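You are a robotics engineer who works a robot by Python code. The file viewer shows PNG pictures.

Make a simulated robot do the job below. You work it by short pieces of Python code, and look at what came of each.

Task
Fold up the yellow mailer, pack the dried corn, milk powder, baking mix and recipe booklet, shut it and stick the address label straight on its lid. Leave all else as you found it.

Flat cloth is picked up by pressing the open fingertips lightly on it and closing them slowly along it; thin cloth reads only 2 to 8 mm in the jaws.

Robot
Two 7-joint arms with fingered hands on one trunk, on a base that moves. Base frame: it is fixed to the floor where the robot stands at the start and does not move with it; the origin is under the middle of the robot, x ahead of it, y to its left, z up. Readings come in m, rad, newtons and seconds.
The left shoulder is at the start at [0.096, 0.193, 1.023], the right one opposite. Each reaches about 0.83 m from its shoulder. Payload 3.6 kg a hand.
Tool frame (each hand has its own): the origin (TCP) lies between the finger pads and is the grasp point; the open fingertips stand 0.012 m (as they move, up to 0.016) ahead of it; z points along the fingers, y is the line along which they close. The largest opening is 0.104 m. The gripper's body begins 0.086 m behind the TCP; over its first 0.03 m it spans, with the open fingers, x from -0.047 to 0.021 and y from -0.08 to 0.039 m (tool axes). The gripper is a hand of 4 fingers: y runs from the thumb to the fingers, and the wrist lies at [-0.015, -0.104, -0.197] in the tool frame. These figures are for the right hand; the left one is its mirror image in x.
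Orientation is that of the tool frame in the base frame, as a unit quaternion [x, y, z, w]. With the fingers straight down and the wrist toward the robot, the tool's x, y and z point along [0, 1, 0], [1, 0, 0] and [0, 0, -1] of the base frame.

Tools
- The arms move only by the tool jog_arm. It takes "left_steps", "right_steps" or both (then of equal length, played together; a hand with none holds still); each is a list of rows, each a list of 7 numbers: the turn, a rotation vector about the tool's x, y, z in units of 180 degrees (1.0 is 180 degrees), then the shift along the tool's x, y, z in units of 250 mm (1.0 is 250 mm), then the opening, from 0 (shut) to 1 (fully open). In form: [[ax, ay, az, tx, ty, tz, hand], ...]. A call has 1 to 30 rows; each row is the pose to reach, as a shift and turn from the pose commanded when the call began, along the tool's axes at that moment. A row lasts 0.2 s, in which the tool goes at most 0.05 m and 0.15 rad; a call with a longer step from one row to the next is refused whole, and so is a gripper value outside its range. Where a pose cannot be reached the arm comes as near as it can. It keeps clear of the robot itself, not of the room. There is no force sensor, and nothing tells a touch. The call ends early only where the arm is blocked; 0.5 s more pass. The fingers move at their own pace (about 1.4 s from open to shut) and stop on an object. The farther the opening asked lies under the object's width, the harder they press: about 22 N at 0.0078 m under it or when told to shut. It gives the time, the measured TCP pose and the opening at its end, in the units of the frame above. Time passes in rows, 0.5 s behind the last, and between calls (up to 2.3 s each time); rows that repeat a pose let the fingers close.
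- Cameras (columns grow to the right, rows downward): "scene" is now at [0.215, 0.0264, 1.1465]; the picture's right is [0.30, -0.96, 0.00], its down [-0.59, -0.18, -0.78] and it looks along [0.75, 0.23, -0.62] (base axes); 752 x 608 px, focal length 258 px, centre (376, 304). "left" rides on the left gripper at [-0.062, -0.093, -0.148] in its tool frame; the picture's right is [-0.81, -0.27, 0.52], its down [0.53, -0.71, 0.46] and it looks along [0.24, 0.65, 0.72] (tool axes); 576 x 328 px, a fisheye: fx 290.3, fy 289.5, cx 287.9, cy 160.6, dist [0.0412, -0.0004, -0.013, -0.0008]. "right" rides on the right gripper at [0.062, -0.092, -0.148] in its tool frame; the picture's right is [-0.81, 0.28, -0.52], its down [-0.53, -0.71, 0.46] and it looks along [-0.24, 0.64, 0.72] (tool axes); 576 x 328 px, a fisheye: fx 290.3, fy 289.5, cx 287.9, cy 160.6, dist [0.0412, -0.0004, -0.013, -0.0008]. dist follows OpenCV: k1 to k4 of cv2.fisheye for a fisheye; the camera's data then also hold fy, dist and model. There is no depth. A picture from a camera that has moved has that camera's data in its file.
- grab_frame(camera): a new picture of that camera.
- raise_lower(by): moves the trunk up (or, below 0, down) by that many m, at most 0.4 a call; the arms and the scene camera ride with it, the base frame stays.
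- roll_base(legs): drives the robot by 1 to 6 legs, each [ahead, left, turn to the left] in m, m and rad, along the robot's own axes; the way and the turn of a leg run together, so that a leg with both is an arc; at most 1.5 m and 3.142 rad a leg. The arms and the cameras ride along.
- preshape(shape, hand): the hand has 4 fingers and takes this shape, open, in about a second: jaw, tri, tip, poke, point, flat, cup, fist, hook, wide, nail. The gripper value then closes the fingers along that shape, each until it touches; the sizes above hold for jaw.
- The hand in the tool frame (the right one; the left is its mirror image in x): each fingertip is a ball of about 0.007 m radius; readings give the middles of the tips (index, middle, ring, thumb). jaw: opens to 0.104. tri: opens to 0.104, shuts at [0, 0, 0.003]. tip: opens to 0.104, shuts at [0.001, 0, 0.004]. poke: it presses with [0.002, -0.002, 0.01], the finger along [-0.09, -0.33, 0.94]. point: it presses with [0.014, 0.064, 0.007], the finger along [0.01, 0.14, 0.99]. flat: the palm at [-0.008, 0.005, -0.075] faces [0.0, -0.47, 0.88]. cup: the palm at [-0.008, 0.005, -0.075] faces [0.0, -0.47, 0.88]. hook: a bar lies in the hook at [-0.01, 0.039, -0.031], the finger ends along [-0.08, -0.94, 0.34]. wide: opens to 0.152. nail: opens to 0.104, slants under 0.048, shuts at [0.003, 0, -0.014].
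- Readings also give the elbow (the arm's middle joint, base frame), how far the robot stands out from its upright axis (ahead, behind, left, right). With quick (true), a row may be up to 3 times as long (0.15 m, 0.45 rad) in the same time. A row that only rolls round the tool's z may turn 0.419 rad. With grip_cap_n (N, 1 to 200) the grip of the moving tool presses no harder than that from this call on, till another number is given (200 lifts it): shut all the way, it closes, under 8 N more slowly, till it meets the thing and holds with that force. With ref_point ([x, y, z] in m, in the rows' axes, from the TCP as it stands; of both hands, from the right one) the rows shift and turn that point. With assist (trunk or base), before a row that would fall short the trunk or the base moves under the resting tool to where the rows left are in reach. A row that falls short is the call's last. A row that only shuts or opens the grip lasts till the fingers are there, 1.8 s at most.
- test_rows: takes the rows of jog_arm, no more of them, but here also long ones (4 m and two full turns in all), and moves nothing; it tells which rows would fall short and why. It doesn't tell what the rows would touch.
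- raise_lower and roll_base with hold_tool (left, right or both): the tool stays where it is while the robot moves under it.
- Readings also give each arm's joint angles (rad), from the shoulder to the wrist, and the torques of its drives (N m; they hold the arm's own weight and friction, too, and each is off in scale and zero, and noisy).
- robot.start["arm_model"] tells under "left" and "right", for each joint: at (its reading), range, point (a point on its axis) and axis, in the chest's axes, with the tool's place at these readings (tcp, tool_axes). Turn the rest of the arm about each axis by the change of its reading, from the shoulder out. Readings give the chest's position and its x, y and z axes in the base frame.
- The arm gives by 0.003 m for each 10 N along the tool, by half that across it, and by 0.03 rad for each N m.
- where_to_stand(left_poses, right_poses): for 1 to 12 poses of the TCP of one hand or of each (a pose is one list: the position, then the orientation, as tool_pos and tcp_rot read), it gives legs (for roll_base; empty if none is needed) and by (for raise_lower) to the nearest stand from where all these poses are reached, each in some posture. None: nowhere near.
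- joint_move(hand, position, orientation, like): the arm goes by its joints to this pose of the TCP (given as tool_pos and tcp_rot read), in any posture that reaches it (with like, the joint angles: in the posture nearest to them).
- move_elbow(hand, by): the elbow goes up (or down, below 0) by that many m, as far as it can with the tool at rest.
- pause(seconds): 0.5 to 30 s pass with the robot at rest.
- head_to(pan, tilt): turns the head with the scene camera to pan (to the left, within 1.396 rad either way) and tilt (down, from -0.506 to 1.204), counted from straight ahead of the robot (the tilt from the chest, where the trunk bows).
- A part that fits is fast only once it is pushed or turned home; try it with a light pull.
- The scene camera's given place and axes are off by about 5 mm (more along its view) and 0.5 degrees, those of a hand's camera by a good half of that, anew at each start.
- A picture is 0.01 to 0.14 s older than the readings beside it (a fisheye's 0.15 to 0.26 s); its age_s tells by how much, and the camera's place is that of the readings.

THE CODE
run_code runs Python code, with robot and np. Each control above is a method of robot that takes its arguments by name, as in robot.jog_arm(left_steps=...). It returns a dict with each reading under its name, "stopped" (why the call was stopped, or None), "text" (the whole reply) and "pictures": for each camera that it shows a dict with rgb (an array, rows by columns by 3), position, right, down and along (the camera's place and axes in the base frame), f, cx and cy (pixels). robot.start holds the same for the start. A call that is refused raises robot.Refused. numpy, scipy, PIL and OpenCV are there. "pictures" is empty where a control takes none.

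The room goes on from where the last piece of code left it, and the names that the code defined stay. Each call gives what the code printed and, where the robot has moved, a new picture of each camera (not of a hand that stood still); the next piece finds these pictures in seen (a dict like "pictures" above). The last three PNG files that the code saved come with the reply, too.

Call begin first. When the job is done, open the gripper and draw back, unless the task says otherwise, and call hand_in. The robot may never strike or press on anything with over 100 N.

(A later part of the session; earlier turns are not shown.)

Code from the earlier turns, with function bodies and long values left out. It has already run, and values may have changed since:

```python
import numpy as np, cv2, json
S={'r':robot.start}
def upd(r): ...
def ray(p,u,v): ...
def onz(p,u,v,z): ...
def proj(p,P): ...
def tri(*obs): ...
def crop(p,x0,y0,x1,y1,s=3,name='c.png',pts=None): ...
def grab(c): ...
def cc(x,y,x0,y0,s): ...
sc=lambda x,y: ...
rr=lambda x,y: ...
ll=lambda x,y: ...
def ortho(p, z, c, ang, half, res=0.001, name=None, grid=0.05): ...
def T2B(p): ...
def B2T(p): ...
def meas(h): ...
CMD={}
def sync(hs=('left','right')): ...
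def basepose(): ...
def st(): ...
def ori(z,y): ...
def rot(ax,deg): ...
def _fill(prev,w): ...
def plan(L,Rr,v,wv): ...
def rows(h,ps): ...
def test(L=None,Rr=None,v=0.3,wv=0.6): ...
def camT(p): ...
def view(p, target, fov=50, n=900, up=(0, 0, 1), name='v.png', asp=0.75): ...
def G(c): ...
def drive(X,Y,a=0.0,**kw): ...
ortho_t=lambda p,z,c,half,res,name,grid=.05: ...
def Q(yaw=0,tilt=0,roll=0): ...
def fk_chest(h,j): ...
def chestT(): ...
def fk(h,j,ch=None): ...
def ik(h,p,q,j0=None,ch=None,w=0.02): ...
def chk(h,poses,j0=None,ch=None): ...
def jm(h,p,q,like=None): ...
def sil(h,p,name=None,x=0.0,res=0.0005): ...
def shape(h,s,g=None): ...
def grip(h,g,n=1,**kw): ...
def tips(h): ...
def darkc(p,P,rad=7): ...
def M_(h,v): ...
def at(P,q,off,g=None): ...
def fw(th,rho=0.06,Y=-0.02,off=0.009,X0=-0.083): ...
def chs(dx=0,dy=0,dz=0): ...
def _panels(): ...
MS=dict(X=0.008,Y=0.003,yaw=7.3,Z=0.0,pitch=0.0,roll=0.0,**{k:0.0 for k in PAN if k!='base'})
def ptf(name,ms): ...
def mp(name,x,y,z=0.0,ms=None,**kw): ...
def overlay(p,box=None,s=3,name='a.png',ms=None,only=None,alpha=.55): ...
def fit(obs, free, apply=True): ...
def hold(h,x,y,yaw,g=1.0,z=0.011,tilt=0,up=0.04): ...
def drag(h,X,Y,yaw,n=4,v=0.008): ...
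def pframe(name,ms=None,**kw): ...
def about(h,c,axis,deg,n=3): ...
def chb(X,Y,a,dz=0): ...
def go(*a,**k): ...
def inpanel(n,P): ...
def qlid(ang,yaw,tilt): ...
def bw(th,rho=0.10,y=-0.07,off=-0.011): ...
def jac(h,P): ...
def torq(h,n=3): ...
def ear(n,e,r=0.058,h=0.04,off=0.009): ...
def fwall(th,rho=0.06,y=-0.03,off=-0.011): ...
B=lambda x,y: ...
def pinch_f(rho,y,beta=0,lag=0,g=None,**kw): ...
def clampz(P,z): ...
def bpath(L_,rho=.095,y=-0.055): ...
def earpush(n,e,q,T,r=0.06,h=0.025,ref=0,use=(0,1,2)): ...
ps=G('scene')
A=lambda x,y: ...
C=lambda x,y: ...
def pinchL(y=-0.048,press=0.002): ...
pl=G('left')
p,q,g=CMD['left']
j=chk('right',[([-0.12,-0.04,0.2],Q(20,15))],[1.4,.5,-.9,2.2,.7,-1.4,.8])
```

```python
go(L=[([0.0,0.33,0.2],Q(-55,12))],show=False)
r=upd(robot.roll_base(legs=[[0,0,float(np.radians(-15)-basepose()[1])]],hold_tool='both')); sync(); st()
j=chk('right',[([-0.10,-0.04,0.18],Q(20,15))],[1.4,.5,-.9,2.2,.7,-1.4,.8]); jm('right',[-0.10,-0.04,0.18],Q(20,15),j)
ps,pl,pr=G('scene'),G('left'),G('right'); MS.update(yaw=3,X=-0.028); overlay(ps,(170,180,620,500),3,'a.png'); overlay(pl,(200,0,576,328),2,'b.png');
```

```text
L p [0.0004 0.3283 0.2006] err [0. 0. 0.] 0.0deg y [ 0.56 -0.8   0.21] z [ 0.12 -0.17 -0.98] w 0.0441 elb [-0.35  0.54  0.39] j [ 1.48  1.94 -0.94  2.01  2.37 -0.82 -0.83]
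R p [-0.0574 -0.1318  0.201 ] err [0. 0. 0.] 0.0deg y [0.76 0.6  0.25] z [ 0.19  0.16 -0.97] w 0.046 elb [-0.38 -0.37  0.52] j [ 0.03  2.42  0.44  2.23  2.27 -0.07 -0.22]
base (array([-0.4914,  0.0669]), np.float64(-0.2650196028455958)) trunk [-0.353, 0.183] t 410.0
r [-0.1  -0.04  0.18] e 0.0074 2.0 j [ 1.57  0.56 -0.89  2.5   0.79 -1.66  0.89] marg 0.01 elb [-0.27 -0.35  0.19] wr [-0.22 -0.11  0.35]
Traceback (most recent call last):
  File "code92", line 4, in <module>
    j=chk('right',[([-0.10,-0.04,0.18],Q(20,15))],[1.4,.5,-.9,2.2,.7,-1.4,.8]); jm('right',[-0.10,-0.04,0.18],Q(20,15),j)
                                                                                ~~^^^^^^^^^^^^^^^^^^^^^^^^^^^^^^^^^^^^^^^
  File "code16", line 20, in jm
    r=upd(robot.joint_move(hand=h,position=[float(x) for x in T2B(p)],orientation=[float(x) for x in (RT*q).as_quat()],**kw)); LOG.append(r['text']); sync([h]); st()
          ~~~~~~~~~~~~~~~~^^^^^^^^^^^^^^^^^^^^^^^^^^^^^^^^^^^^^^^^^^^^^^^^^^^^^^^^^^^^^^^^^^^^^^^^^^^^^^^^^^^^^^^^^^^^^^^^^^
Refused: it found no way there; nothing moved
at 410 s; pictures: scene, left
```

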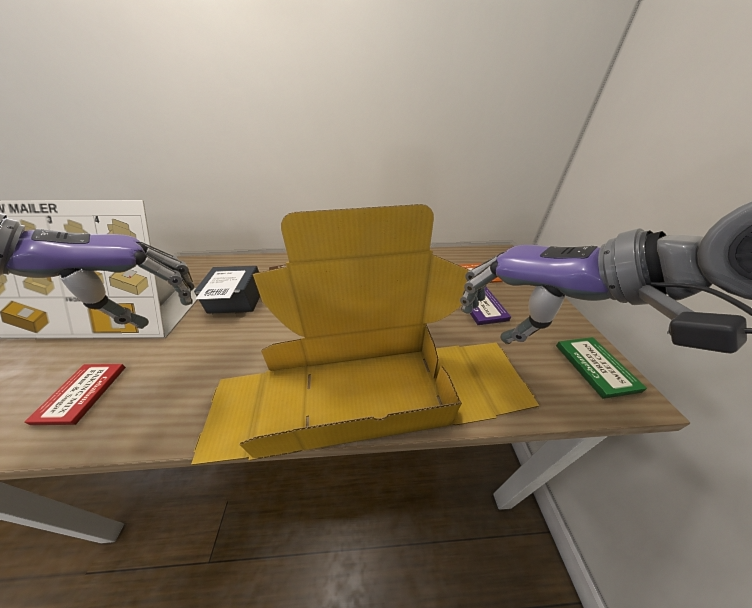

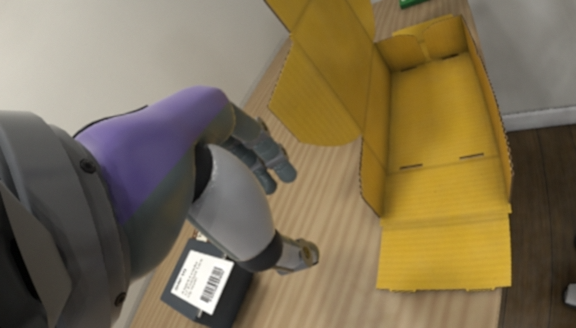

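```python
def relax(h,p=None,q=None,seed=(1.4,.6,-.6,2.0,1.2,-1.4,0.2)):
    p=CMD[h][0] if p is None else np.array(p,float); q=CMD[h][1] if q is None else q
    j,e,a,pts=ik(h,p,q,seed); print('relax',j.round(2),e,a,pts[3].round(2))
    if e>0.002: raise RuntimeError('no ik')
    jm(h,p,q,j)
relax('right',[-0.06,-0.12,0.17],Q(35,10))
relax('left',[0.02,0.33,0.17],Q(-55,8))
ps,pl,pr=G('scene'),G('left'),G('right'); MS.update(yaw=3,X=-0.028); overlay(ps,(170,180,620,500),3,'a.png'); overlay(pl,(200,0,576,328),2,'b.png');
```

```text
relax [ 1.37  0.72 -0.57  2.25  1.15 -1.45  0.25] 5.36987646783804e-06 0.0018495814734051919 [-0.33 -0.38  0.17]
L p [0.0003 0.3282 0.2005] err [-0.0001 -0.0001 -0.0001] 0.0deg y [ 0.56 -0.8   0.21] z [ 0.12 -0.17 -0.98] w 0.0441 elb [-0.35  0.54  0.39] j [ 1.45  1.95 -0.92  2.01  2.39 -0.81 -0.84]
R p [-0.0603 -0.1197  0.1708] err [0. 0. 0.] 0.0deg y [0.81 0.56 0.17] z [ 0.14  0.1  -0.99] w 0.046 elb [-0.33 -0.4   0.2 ] j [ 1.5   0.83 -0.73  2.26  1.2  -1.32  0.32]
base (array([-0.4914,  0.0669]), np.float64(-0.2650196028455958)) trunk [-0.353, 0.183] t 413.3
relax [ 0.82  0.82  0.6   1.93  1.43 -1.88 -0.49] 3.324999361460447e-05 0.008503464436824969 [-0.23  0.44  0.13]
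L p [0.0198 0.3301 0.1709] err [0. 0. 0.] 0.0deg y [ 0.57 -0.81  0.14] z [ 0.08 -0.11 -0.99] w 0.0441 elb [-0.27  0.49  0.18] j [ 0.55  1.04  0.6   1.95  1.61 -1.58 -0.47]
R p [-0.0605 -0.1199  0.1707] err [-0.0001 -0.0001 -0.0001] 0.2deg y [0.81 0.56 0.17] z [ 0.14  0.1  -0.98] w 0.046 elb [-0.33 -0.4   0.21] j [ 1.5   0.83 -0.74  2.26  1.2  -1.3   0.32]
base (array([-0.4914,  0.0669]), np.float64(-0.2650196028455958)) trunk [-0.353, 0.183] t 416.2
at 416 s; pictures: scene, right, left, a.png, b.png
```

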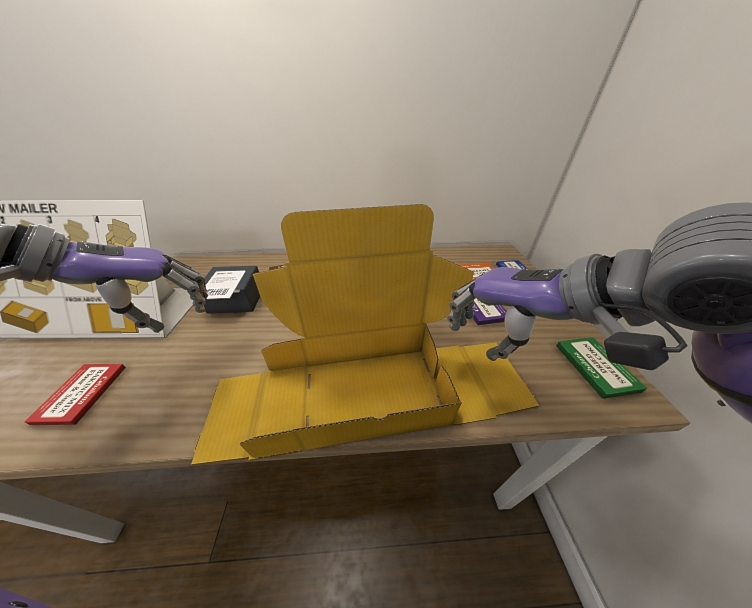

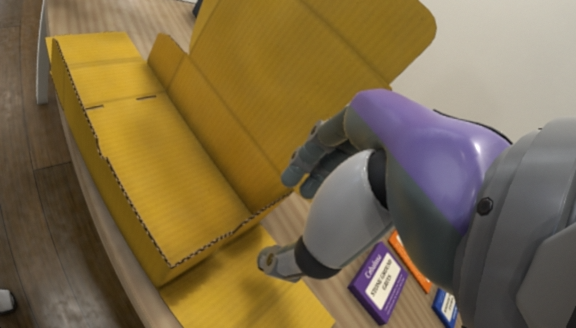

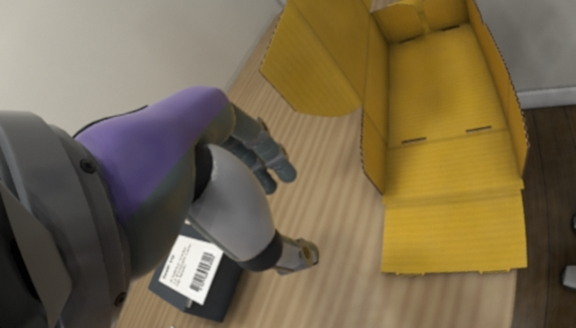

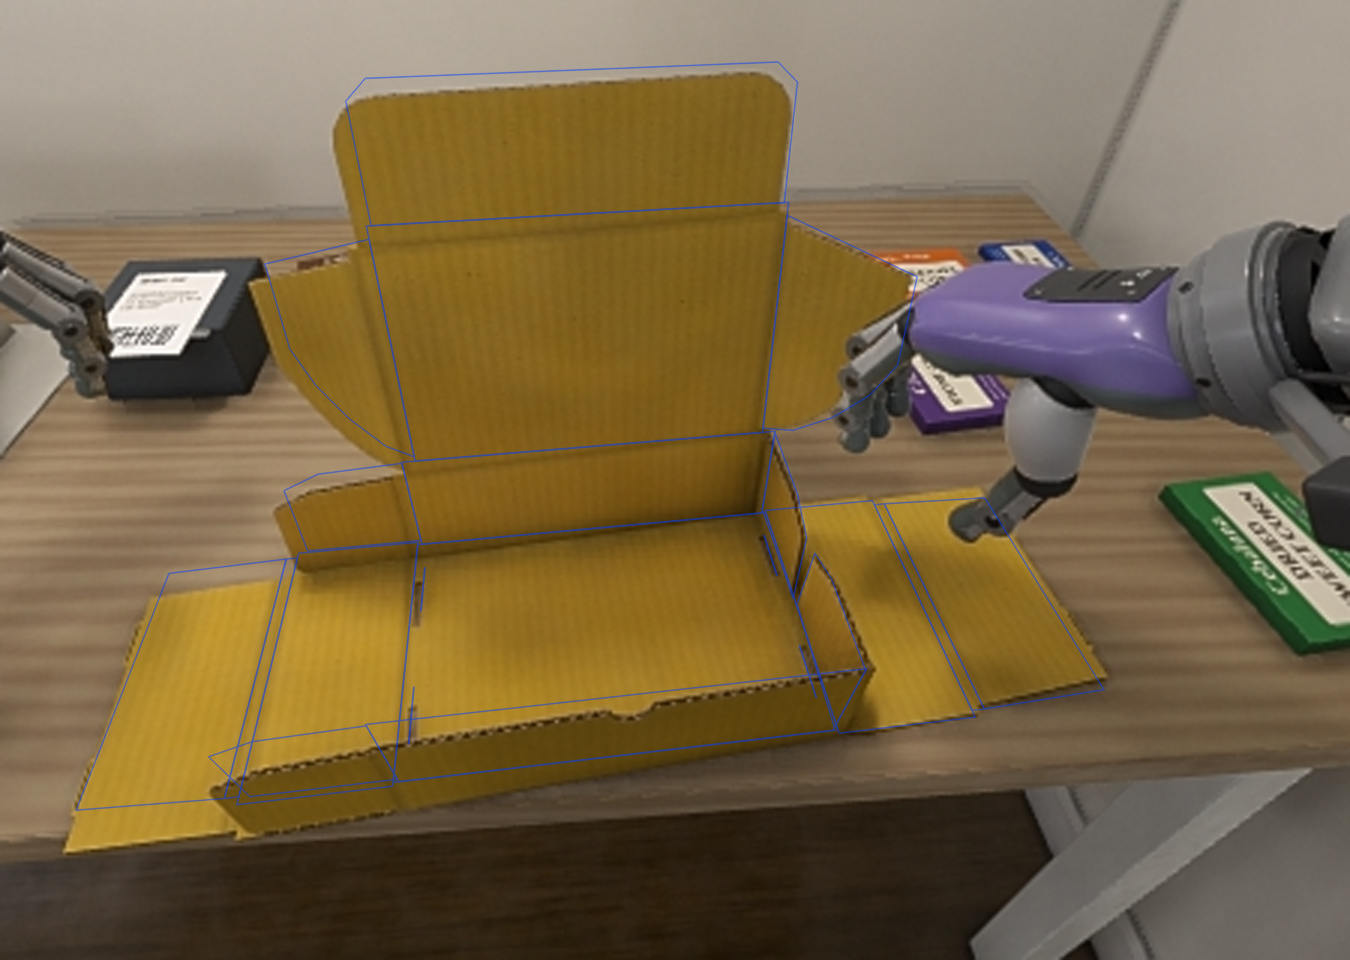

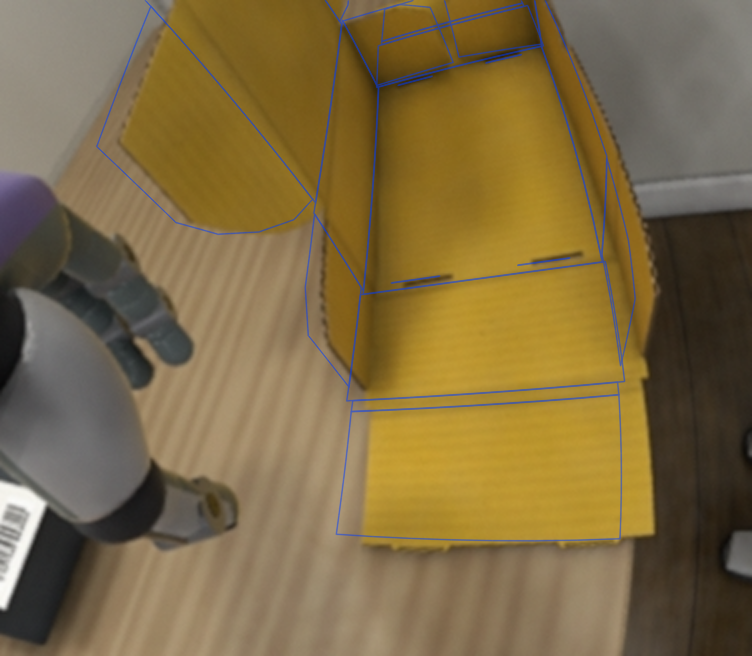

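```python
A=lambda x,y:(ps,*cc(x,y,170,180,3)); C=lambda x,y:(pl,*cc(x,y,200,0,2))
fit([(*A(65,852),'iL',-.075,.2905),(*A(150,598),'iL',.075,.2905),(*A(1107,680),'iR',-.075,-.2905),(*A(418,603),'base',.043,.1185),(*A(210,791),'efL',-.144,.199),(*A(871,668),'f',-.161,-.122),(*A(273,511),'ebL',.144,.199),(*A(772,432),'b',.16,-.122),(*A(249,280),'dL',.289,.187),(*A(342,108),'t',.39,.107),(*A(782,79),'t',.39,-.107),
 (*C(655,534),'iL',-.075,.2905),(*C(363,544),'iL',.075,.2905),(*C(428,280),'base',.043,.1185),(*C(557,258),'base',-.043,.1185),(*C(121,143),'dL',.289,.187),(*C(656,290),'efL',-.144,.199),(*C(327,340),'ebL',.144,.199),(pr,46,39,'iL',-.075,.2905),(pr,128,32,'iL',.075,.2905),(pr,147,97,'base',.043,.1185),(pr,171,266,'f',-.161,-.122)],['X','Y','yaw','f','b','lid','dL'])
pth=[pinch_f(0.125,0.01,-22,lag=-2,g=0.45),pinch_f(0.047,0.045,-22,lag=-2,g=0.45)]
chk('right',pth); go(Rr=pth[:1],show=False); go(Rr=pth[1:],v=0.012)
pr=G('right'); overlay(pr,(0,0,400,328),2,'a.png');
```

```text
{'X': -0.0337, 'Y': 0.0255, 'yaw': 5.1643, 'f': 85.6139, 'b': 88.1745, 'lid': -2.8638, 'dL': -22.9397} res [ 0.5 -2.8  1.6 -1.1 -2.   0.2 -0.1 -0.4 -1.4 -2.7 -0.1  0.  -0.1 -1.4 -1.   0.4 -1.3 -0.2 -2.3 -2.7  1.6 -1.4 -1.4 -1.   0.1 -1.1  0.7 -0.1  0.8
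 -0.  -1.  -1.4  1.6  0.2  1.3 -0.7 -1.9 -1.2 -4.  -0.5 -1.3  0.2  0.3  0.8]
r [-0.125  0.027  0.127] e 0.0000 0.0 j [ 1.31  0.39 -0.91  2.49  0.64 -1.73  1.23] marg 0.02 elb [-0.28 -0.29  0.12] wr [-0.23 -0.07  0.3 ]
r [-0.122  0.063  0.049] e 0.0000 0.0 j [ 1.17  0.38 -1.12  2.38  0.37 -1.54  1.21] marg 0.14 elb [-0.31 -0.27  0.08] wr [-0.23 -0.03  0.22]
L p [0.0199 0.3298 0.1711] err [ 0.0001 -0.0003  0.0002] 0.2deg y [ 0.57 -0.81  0.14] z [ 0.08 -0.11 -0.99] w 0.0441 elb [-0.27  0.5   0.17] j [ 0.55  1.04  0.6   1.95  1.61 -1.58 -0.47]
R p [-0.1224  0.0616  0.0484] err [-0.0003 -0.0011 -0.0009] 0.5deg y [0.99 0.1  0.04] z [ 0.    0.37 -0.93] w 0.046 elb [-0.3  -0.29  0.1 ] j [ 1.22  0.4  -1.17  2.38  0.38 -1.51  1.26]
base (array([-0.4914,  0.0669]), np.float64(-0.2650196028455958)) trunk [-0.353, 0.183] t 420.0
at 420 s; pictures: scene, right, a.png
```

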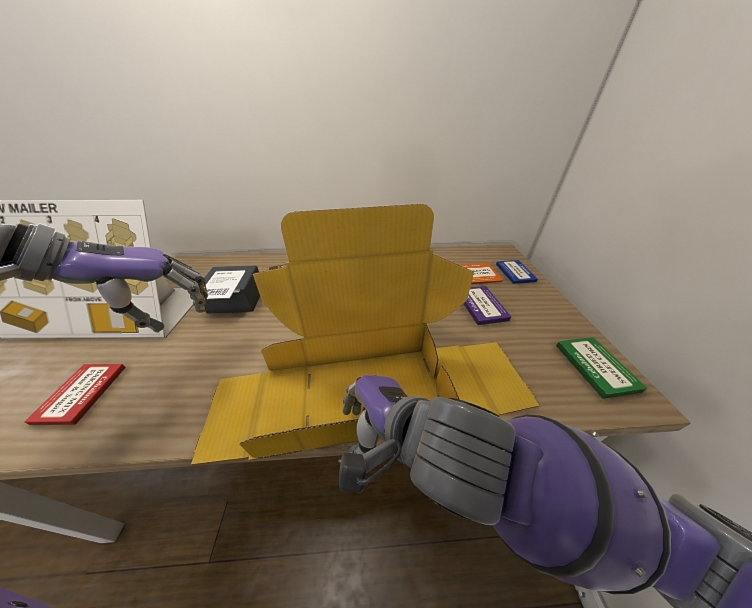

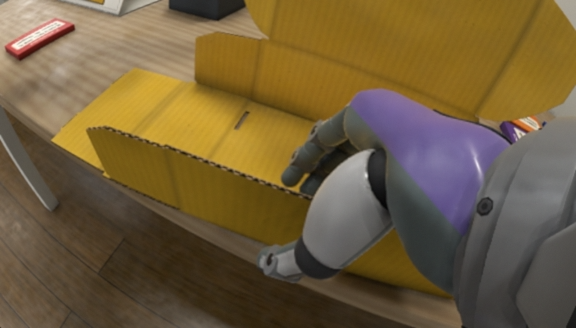

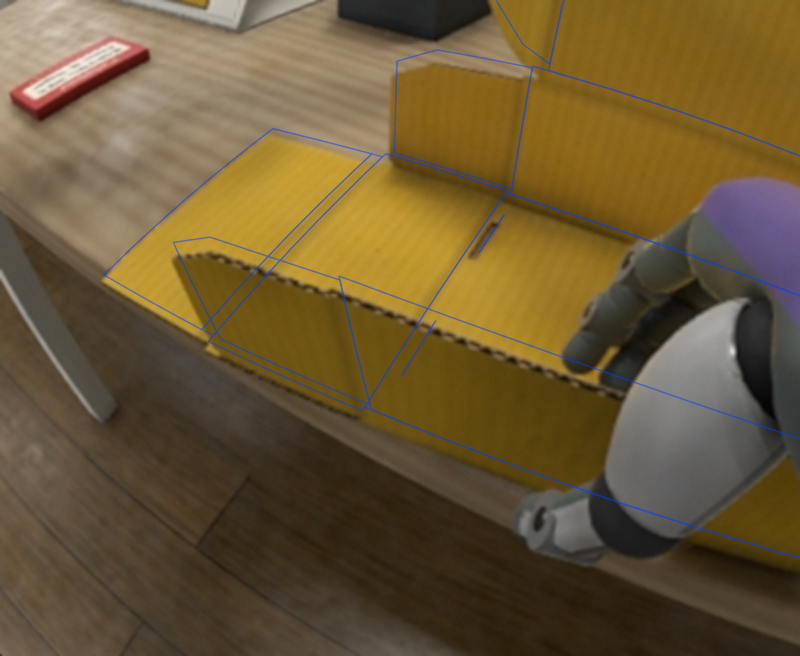

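```python
grip('right',0.15); print(grip('right',0.0,n=3,grip_cap_n=20))
drag('right',-0.022,0.025,-1.0,n=2)
go(Rr=[(CMD['right'][0]+[0,0,-0.003],)],show=False)
shape('left','flat'); TIPSL=np.array(S['r']['left_fingertips']); print(TIPSL)
INDEXL,RINGL,THUMBL=TIPSL[0],TIPSL[2],TIPSL[3]
qe=qlid(0,-80,8)
go(L=[at(mp('base',0.06,0.25,0.14),qe,INDEXL),at(mp('base',0.11,0.24,0.04),qe,INDEXL)],v=0.02)
ps,pl,pr=G('scene'),G('left'),G('right'); overlay(ps,(150,180,600,500),3,'a.png'); overlay(pr,(0,0,400,328),2,'b.png');
```

```text
0.0001
[[-0.011   0.0949 -0.0232]
 [ 0.0103  0.1045 -0.017 ]
 [ 0.033   0.0942 -0.0198]
 [-0.0463  0.0539 -0.0472]]
L p [0.089  0.3546 0.004 ] err [ 0.0002  0.0002 -0.0023] 0.3deg y [ 0.15 -0.98  0.14] z [ 0.02 -0.14 -0.99] w 0.0959 elb [-0.2   0.45  0.16] j [ 0.96  0.92  0.01  1.17  1.62 -1.62 -1.39]
R p [-0.1063  0.0708  0.0471] err [-0.0005 -0.0007  0.0008] 0.5deg y [ 1.   -0.01  0.05] z [ 0.05  0.37 -0.93] w 0.0 elb [-0.29 -0.26  0.09] j [ 1.22  0.33 -1.18  2.33  0.29 -1.58  1.33]
base (array([-0.4914,  0.0669]), np.float64(-0.2650196028455958)) trunk [-0.353, 0.183] t 428.2
at 428 s; pictures: scene, right, left, a.png, b.png
```

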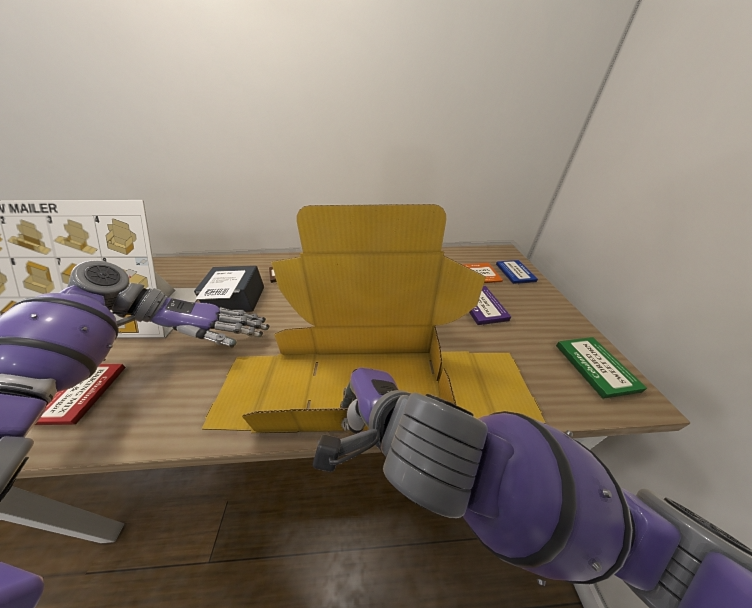

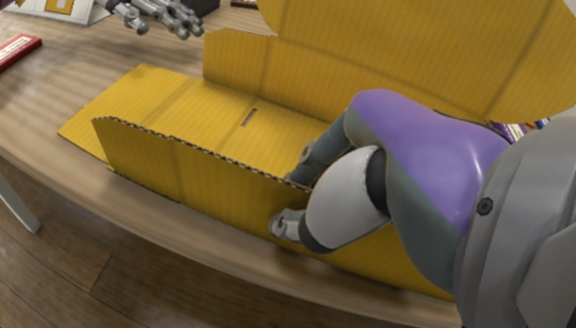

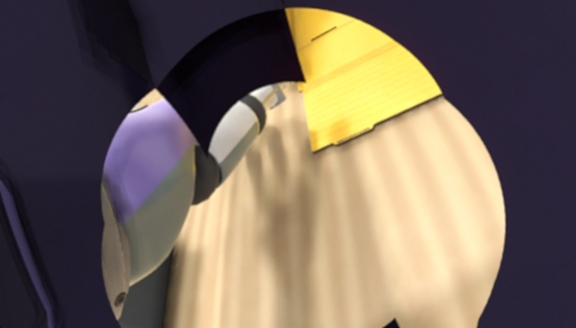

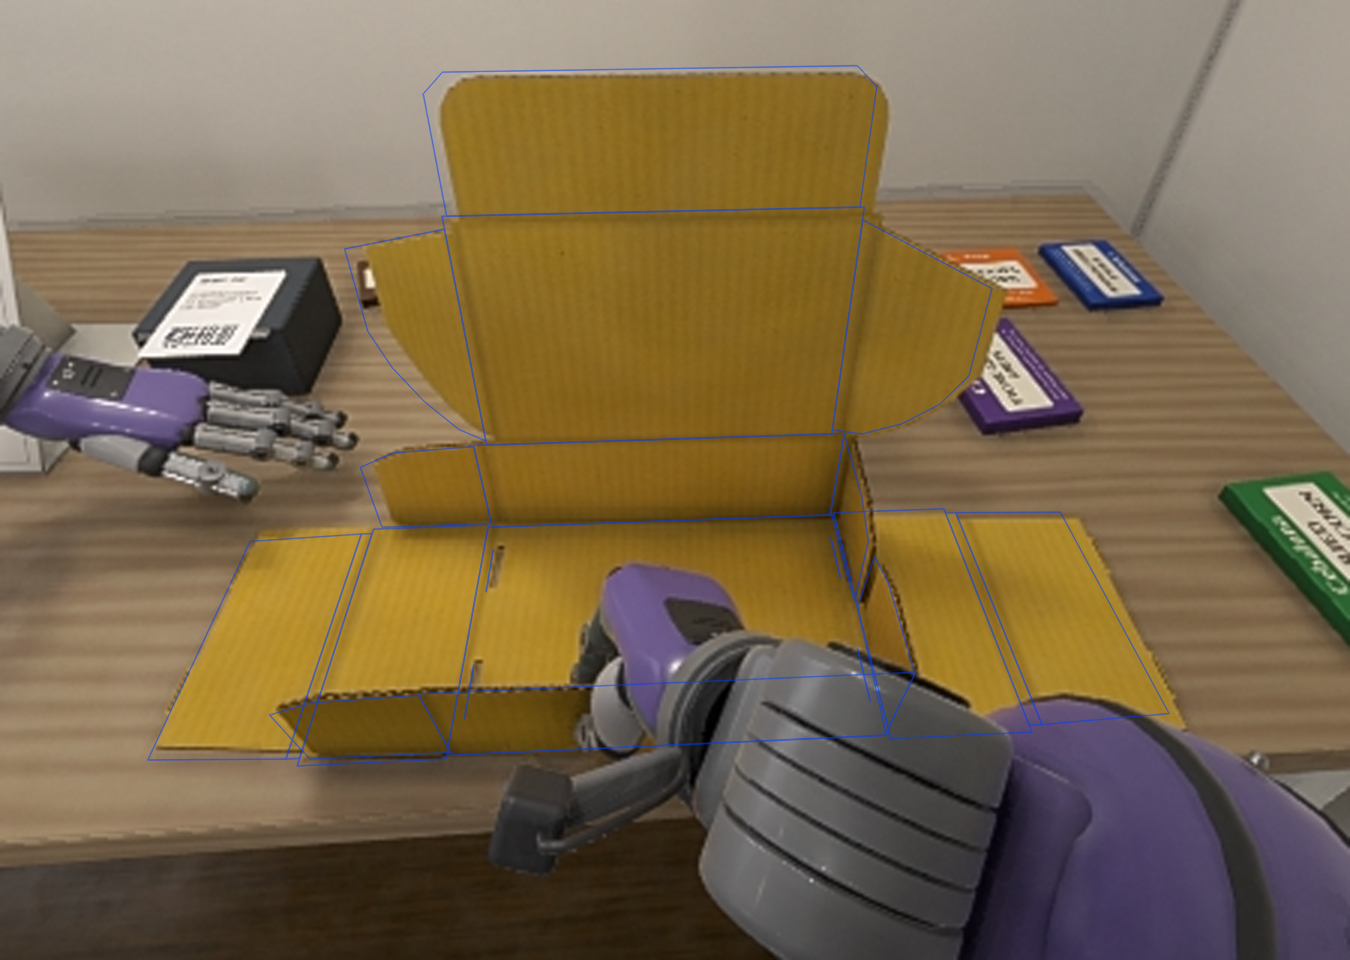

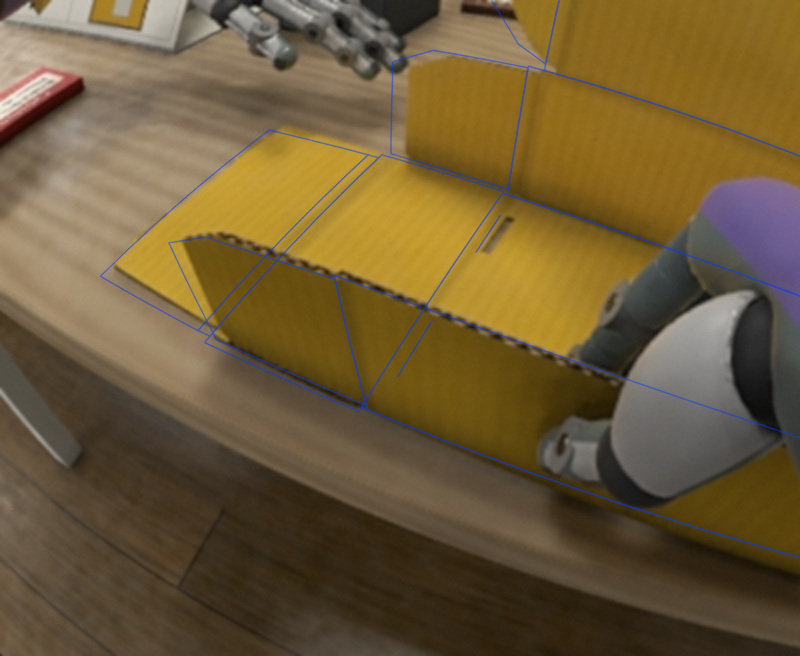

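```python
r=upd(robot.move_elbow(hand='left',by=0.08)); st()
MS.update(yaw=-2.2,Y=0.020,X=-0.021)
go(Rr=[(CMD['right'][0]+[0,0,-0.002],)],show=False)
qe=qlid(0,-86,8); w=earpush('ebL',-22,qe,TIPSL,r=.06,h=.028)
go(L=[w],v=0.015,show=False)
go(L=[earpush('ebL',e,qlid(0,-y_,8),TIPSL,r=r_,h=.028) for e,y_,r_ in[(0,88,.06),(20,88,.06),(40,88,.06),(60,86,.062),(80,82,.065),(100,76,.068),(121,70,.07)]],v=0.008,wv=0.05); robot.pause(seconds=4)
pr=G('right'); overlay(pr,(0,0,400,260),3,'a.png',dict(MS,ebL=120));
```

```text
L p [0.0889 0.3543 0.0045] err [ 0.     -0.0001 -0.0018] 0.4deg y [ 0.15 -0.98  0.14] z [ 0.02 -0.14 -0.99] w 0.0959 elb [-0.2   0.49  0.23] j [ 1.18  1.23 -0.7   1.17  2.12 -1.3  -1.49]
R p [-0.1063  0.0708  0.047 ] err [-0.0005 -0.0007  0.0007] 0.4deg y [ 1.   -0.01  0.05] z [ 0.05  0.37 -0.93] w 0.0 elb [-0.29 -0.26  0.09] j [ 1.22  0.32 -1.18  2.33  0.29 -1.58  1.33]
base (array([-0.4914,  0.0669]), np.float64(-0.2650196028455958)) trunk [-0.353, 0.183] t 429.5
L p [-0.0267  0.2164 -0.0042] err [-0.001   0.0003 -0.0008] 0.5deg y [ 0.3  -0.94  0.15] z [ 0.04 -0.14 -0.99] w 0.0959 elb [-0.25  0.52  0.29] j [ 0.88  1.51 -0.79  2.05  1.91 -0.54 -0.86]
R p [-0.1052  0.0712  0.045 ] err [ 0.0006 -0.0003  0.0007] 0.5deg y [ 1.   -0.01  0.05] z [ 0.05  0.37 -0.93] w 0.0003 elb [-0.29 -0.26  0.09] j [ 1.22  0.33 -1.18  2.32  0.28 -1.58  1.33]
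base (array([-0.4914,  0.0669]), np.float64(-0.2650196028455958)) trunk [-0.353, 0.183] t 437.1
at 441 s; pictures: scene, left, a.png
```

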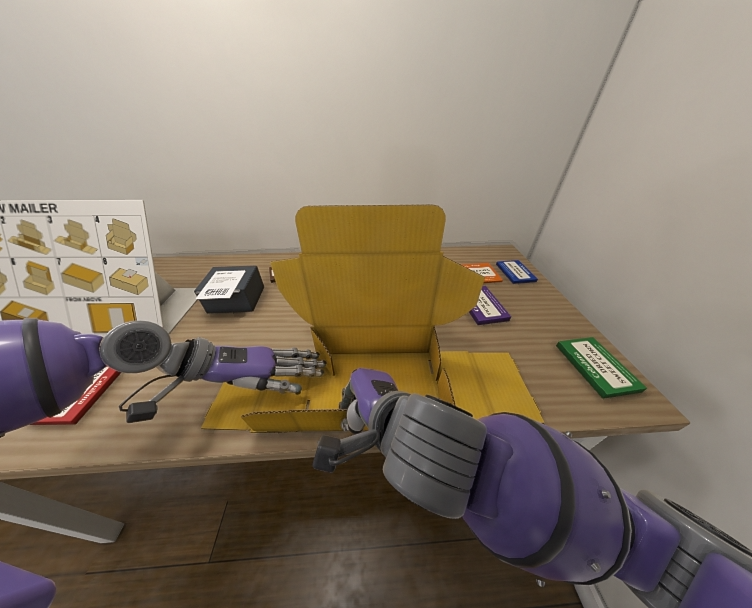

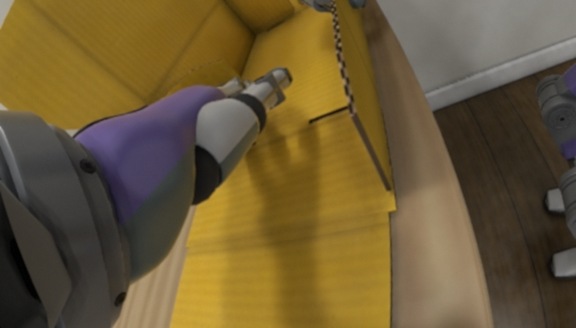

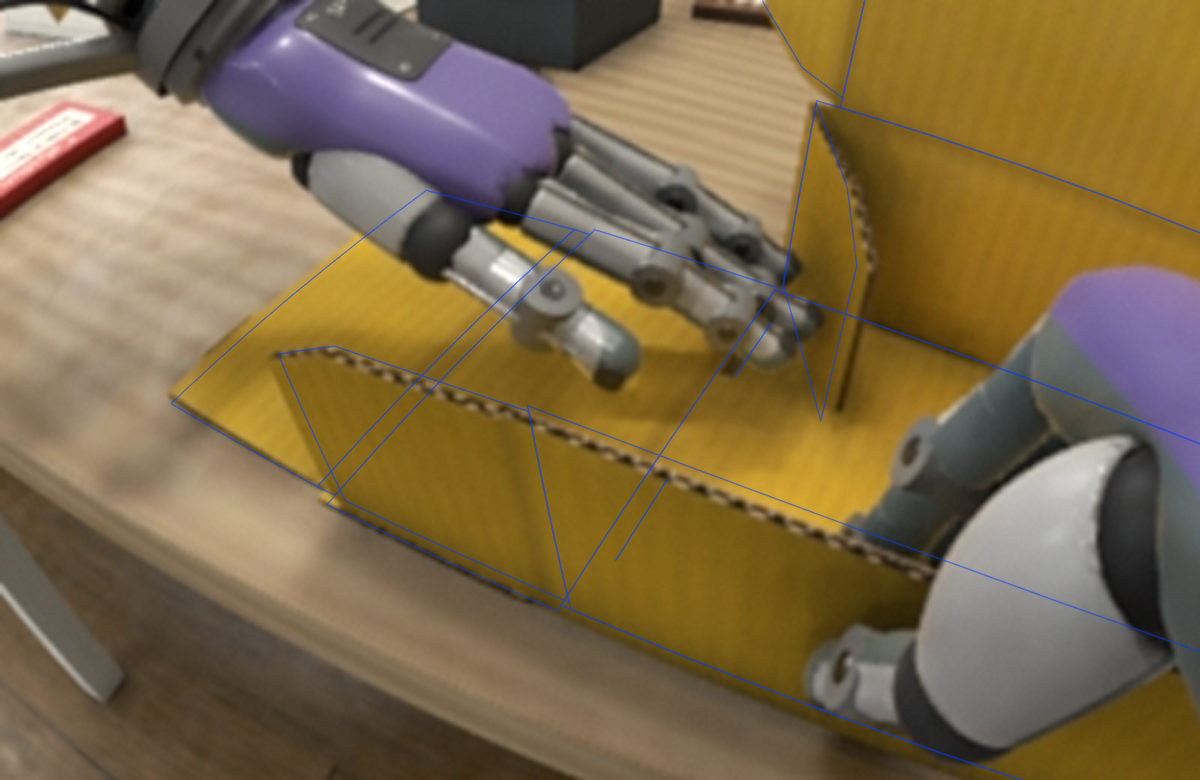

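```python
MS.update(ebL=93,Y=0.022)
p,q,g=CMD['left']; qe=qlid(0,-82,8)
w=earpush('efL',-24,qe,TIPSL,r=.06,h=.03,ref=2)
pth=[(p+[0,0.05,0.003],),at(mp('base',-0.02,0.235,0.04),qe,RINGL),at(mp('base',-0.115,0.235,0.04),qe,RINGL),w]
sw=[earpush('efL',e,qlid(0,-y_,8),TIPSL,r=r_,h=.028,ref=2) for e,y_,r_ in[(0,80,.06),(20,80,.06),(40,80,.06),(60,82,.062),(80,84,.065),(100,86,.068),(119,88,.07)]]
go(L=pth,v=0.015,show=False); go(L=sw,v=0.008,wv=0.05,show=False); robot.pause(seconds=4)
pr=G('right'); overlay(pr,(0,0,400,260),2,'a.png',dict(MS,efL=119))
p,q,g=CMD['left']; go(L=[(p+[0.003,0.08,0.003],),(p+[0.003,0.10,0.05],)],v=0.012); robot.pause(seconds=1); MS.update(efL=90)
pr=G('right'); overlay(pr,(0,0,400,260),2,'b.png');
```

```text
L p [-0.0522  0.3304  0.0536] err [-0.0007  0.001   0.    ] 0.6deg y [-0.01 -0.99  0.15] z [ 0.   -0.15 -0.99] w 0.0 elb [-0.29  0.53  0.35] j [ 1.28  1.75 -1.14  1.84  2.48 -1.01 -1.62]
R p [-0.1051  0.0708  0.0445] err [ 0.0006 -0.0006  0.0002] 0.5deg y [ 1.   -0.01  0.05] z [ 0.05  0.37 -0.93] w 0.0011 elb [-0.29 -0.26  0.09] j [ 1.22  0.33 -1.18  2.32  0.28 -1.58  1.32]
base (array([-0.4914,  0.0669]), np.float64(-0.2650196028455958)) trunk [-0.353, 0.183] t 457.7
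at 459 s; pictures: scene, left, a.png, b.png
```

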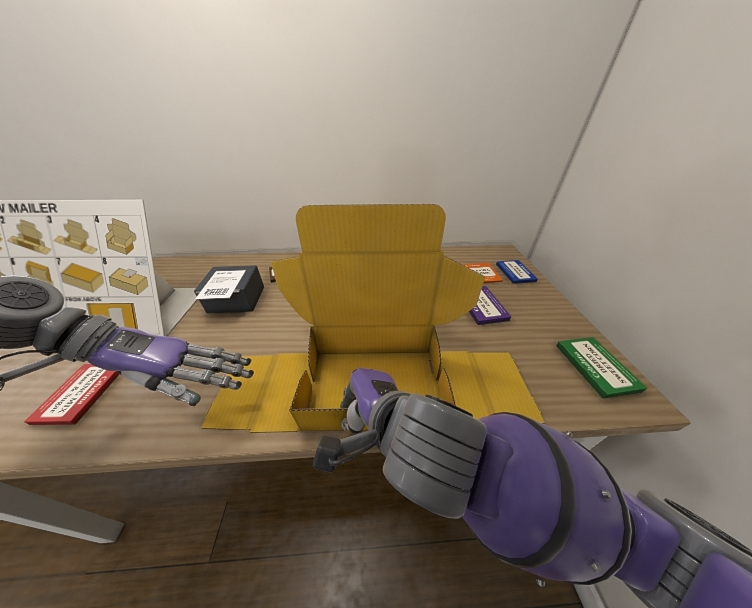

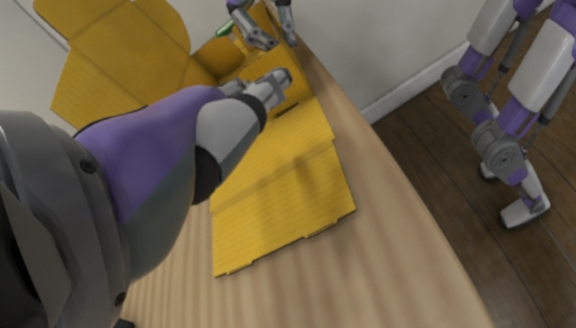

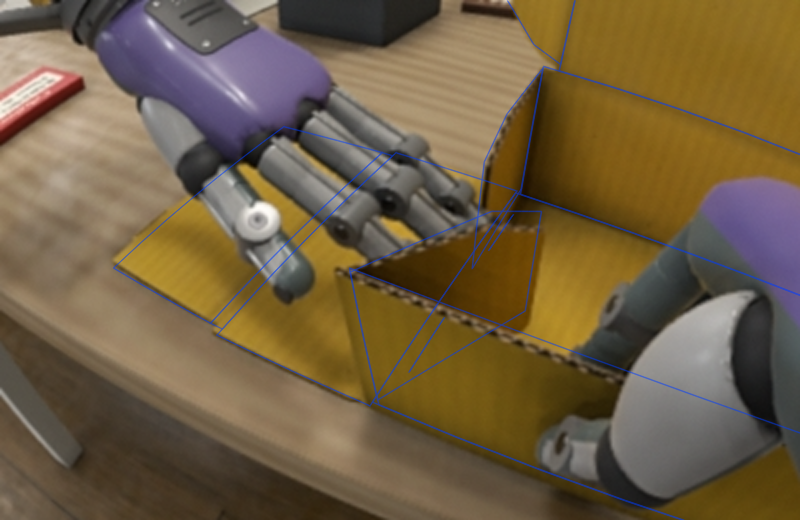

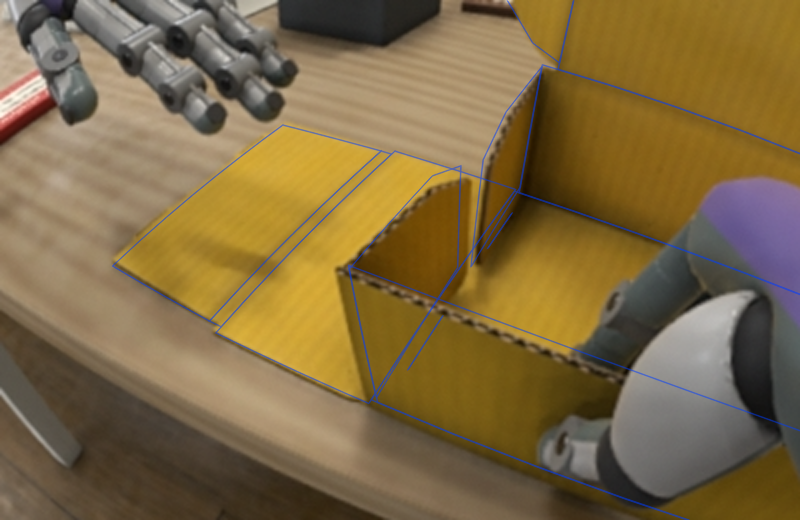

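```python
FL=TIPSL[1]; qs=qlid(0,-80,16)
go(L=[at(mp('base',-0.0,0.325,0.07),qs,FL),at(mp('base',-0.0,0.322,0.012),qs,FL)],v=0.02,show=False)
p0=CMD['right']
go(Rr=[(p0[0]+[0,0,0.04],rot('x',3)*p0[1])],v=0.008)
pl,pr=G('left'),G('right'); overlay(pr,(0,0,400,260),2,'b.png'); print(tips('left'))
```

```text
L p [-0.0304  0.4347 -0.0328] err [ 0.0014 -0.0025 -0.0022] 0.4deg y [ 0.13 -0.95  0.28] z [ 0.03 -0.28 -0.96] w 0.0 elb [-0.26  0.53  0.3 ] j [ 1.2   1.56 -1.35  1.23  2.86 -1.22 -2.13]
R p [-0.1057  0.0705  0.0846] err [ 0.0001 -0.001   0.0003] 0.3deg y [ 1.   -0.02  0.05] z [ 0.05  0.42 -0.91] w 0.0006 elb [-0.28 -0.26  0.1 ] j [ 1.26  0.3  -1.11  2.38  0.38 -1.64  1.35]
base (array([-0.4914,  0.0669]), np.float64(-0.2650196028455958)) trunk [-0.353, 0.183] t 462.4
[[-0.0311  0.3476  0.0185]
 [-0.0069  0.3406  0.0161]
 [ 0.0139  0.3534  0.0166]
 [-0.0643  0.3883  0.0282]]
at 462 s; pictures: scene, right, left, b.png
```

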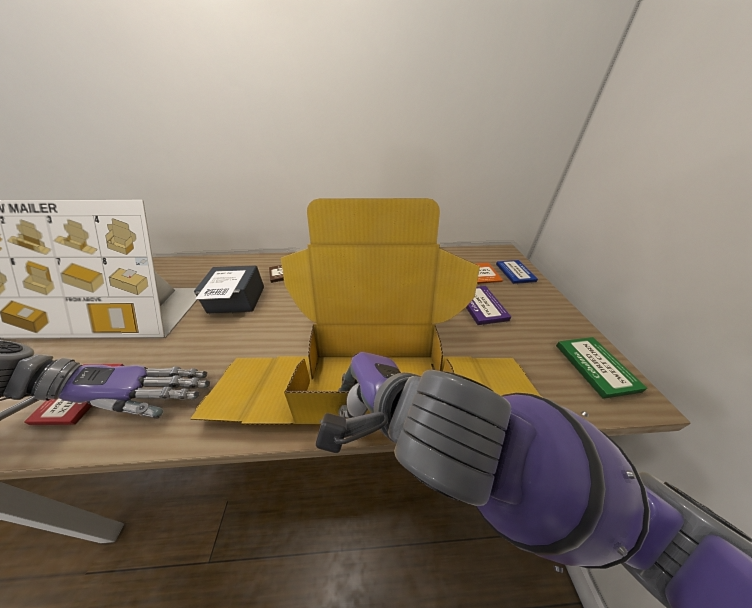

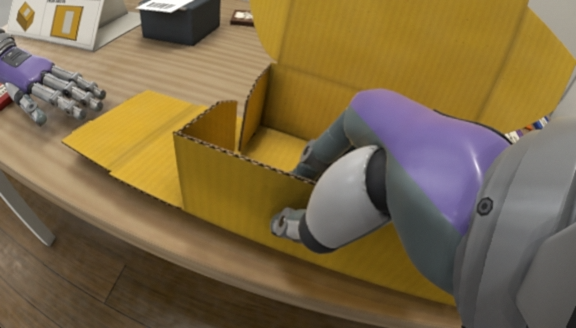

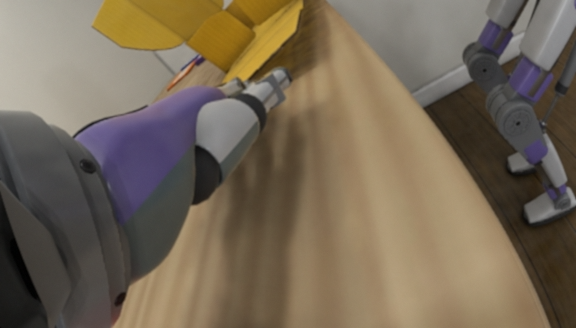

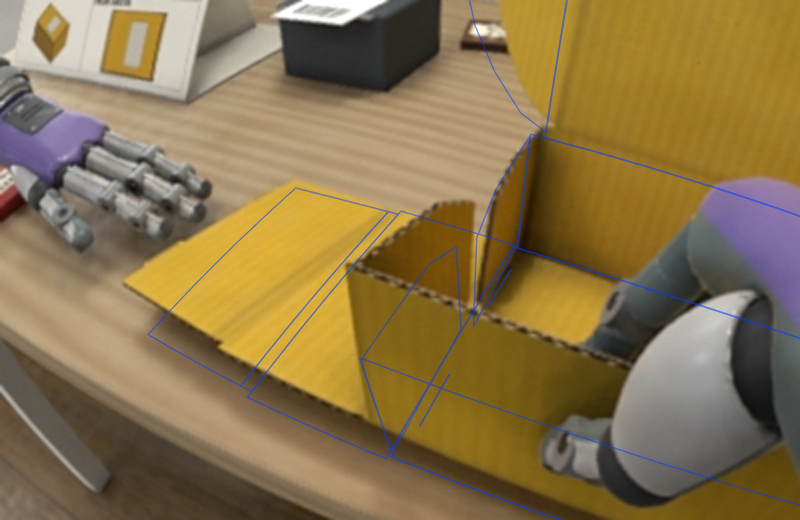

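```python
go(Rr=[(p0[0]+[0.003,0,0.052],)],L=[at(mp('base',-0.045,0.315,0.006),qs,FL)],v=0.01,show=False)
go(L=[at(mp('base',-0.045,0.255,0.006),qs,FL)],v=0.01,show=False)
go(Rr=[(p0[0]+[0,0,0.004],p0[1])],L=[at(mp('base',-0.035,0.245,0.04),qs,FL)],v=0.008)
pl,pr=G('left'),G('right'); overlay(pr,(0,0,400,260),2,'b.png',dict(MS,oL=22)); print(tips('left'))
```

```text
L p [-0.0692  0.3617 -0.0052] err [ 0.0006  0.0001 -0.0026] 0.4deg y [ 0.13 -0.95  0.27] z [ 0.03 -0.27 -0.96] w 0.0 elb [-0.33  0.55  0.29] j [ 2.33  1.82 -2.25  1.72  2.5  -1.04 -1.78]
R p [-0.1054  0.0709  0.0488] err [ 0.0004 -0.0006  0.0005] 0.3deg y [ 1.   -0.02  0.05] z [ 0.05  0.37 -0.93] w 0.0004 elb [-0.29 -0.26  0.09] j [ 1.23  0.32 -1.18  2.33  0.3  -1.6   1.33]
base (array([-0.4914,  0.0669]), np.float64(-0.2650196028455958)) trunk [-0.351, 0.186] t 471.8
[[-0.0697  0.2748  0.0456]
 [-0.0463  0.2687  0.0411]
 [-0.0248  0.2802  0.0437]
 [-0.1031  0.3149  0.0555]]
at 472 s; pictures: scene, right, left, b.png
```

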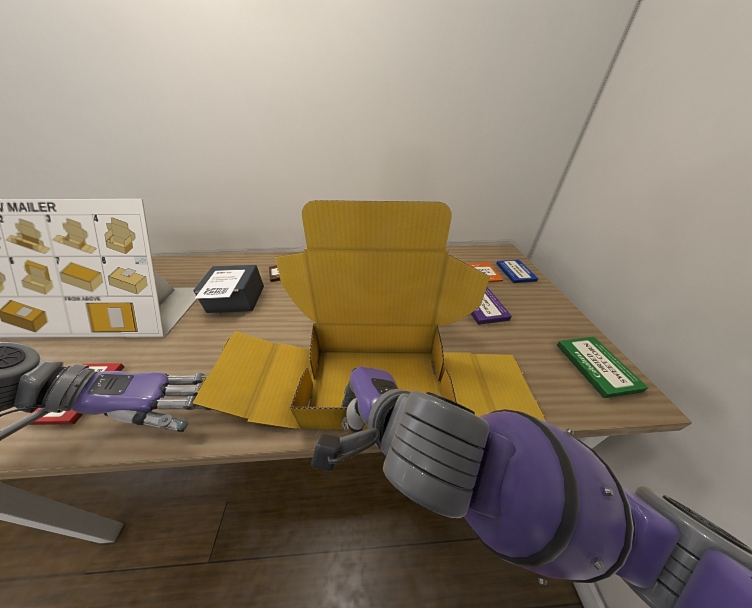

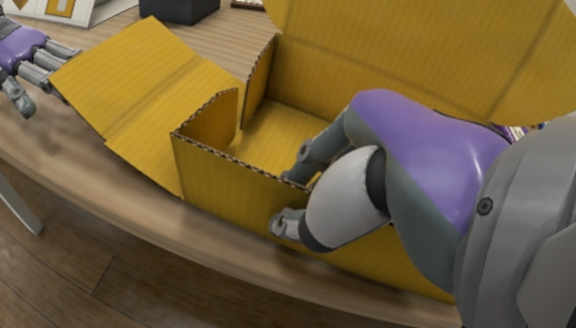

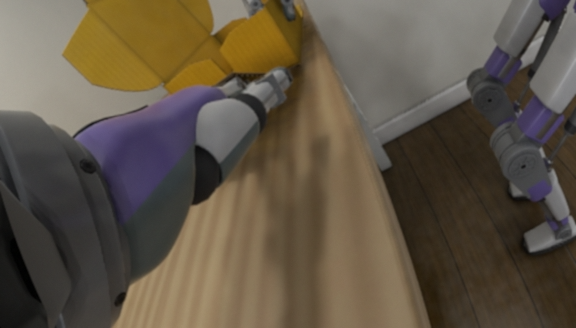

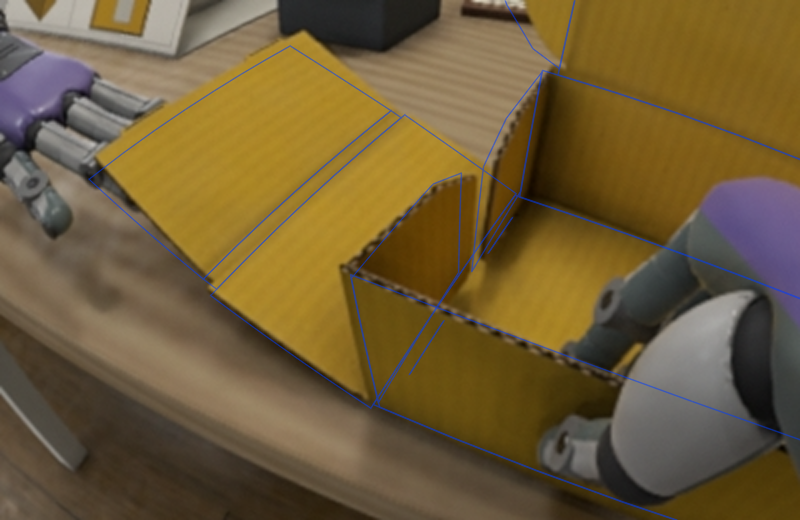

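```python
go(Rr=[(p0[0]+[0,0,-0.001],)],show=False)
def side(n,th,rho=0.066,x=-0.015,off=-0.010):
    s=1 if n=='L' else -1
    return mp('o'+n,x,s*(.125+rho),off,**{'o'+n:th})
go(L=[at(side('L',t,rho=r_,x=x_),qs,FL) for t,r_,x_ in[(30,.10,-.03),(42,.075,-.02),(55,.068,-.015),(70,.066,-.015),(88,.066,-.015)]],v=0.008)
pl,pr=G('left'),G('right'); overlay(pr,(0,0,400,260),3,'b.png',dict(MS,oL=88)); print(inpanel('base',tips('left')))
```

```text
L p [-0.0545  0.2525  0.0218] err [-0.0006 -0.0008 -0.0012] 0.6deg y [ 0.12 -0.95  0.28] z [ 0.03 -0.28 -0.96] w 0.0 elb [-0.29  0.54  0.3 ] j [ 2.28  1.68 -2.17  1.99  2.41 -0.75 -1.48]
R p [-0.1045  0.0716  0.0457] err [0.0013 0.0001 0.0024] 0.4deg y [ 1.   -0.02  0.05] z [ 0.05  0.37 -0.93] w 0.0005 elb [-0.29 -0.26  0.09] j [ 1.22  0.32 -1.18  2.33  0.29 -1.58  1.33]
base (array([-0.4914,  0.0669]), np.float64(-0.2650196028455958)) trunk [-0.351, 0.186] t 476.6
[[-0.039   0.1427  0.0701]
 [-0.0154  0.1344  0.0711]
 [ 0.0048  0.1493  0.0688]
 [-0.0746  0.1814  0.0803]]
at 477 s; pictures: scene, right, left, b.png
```

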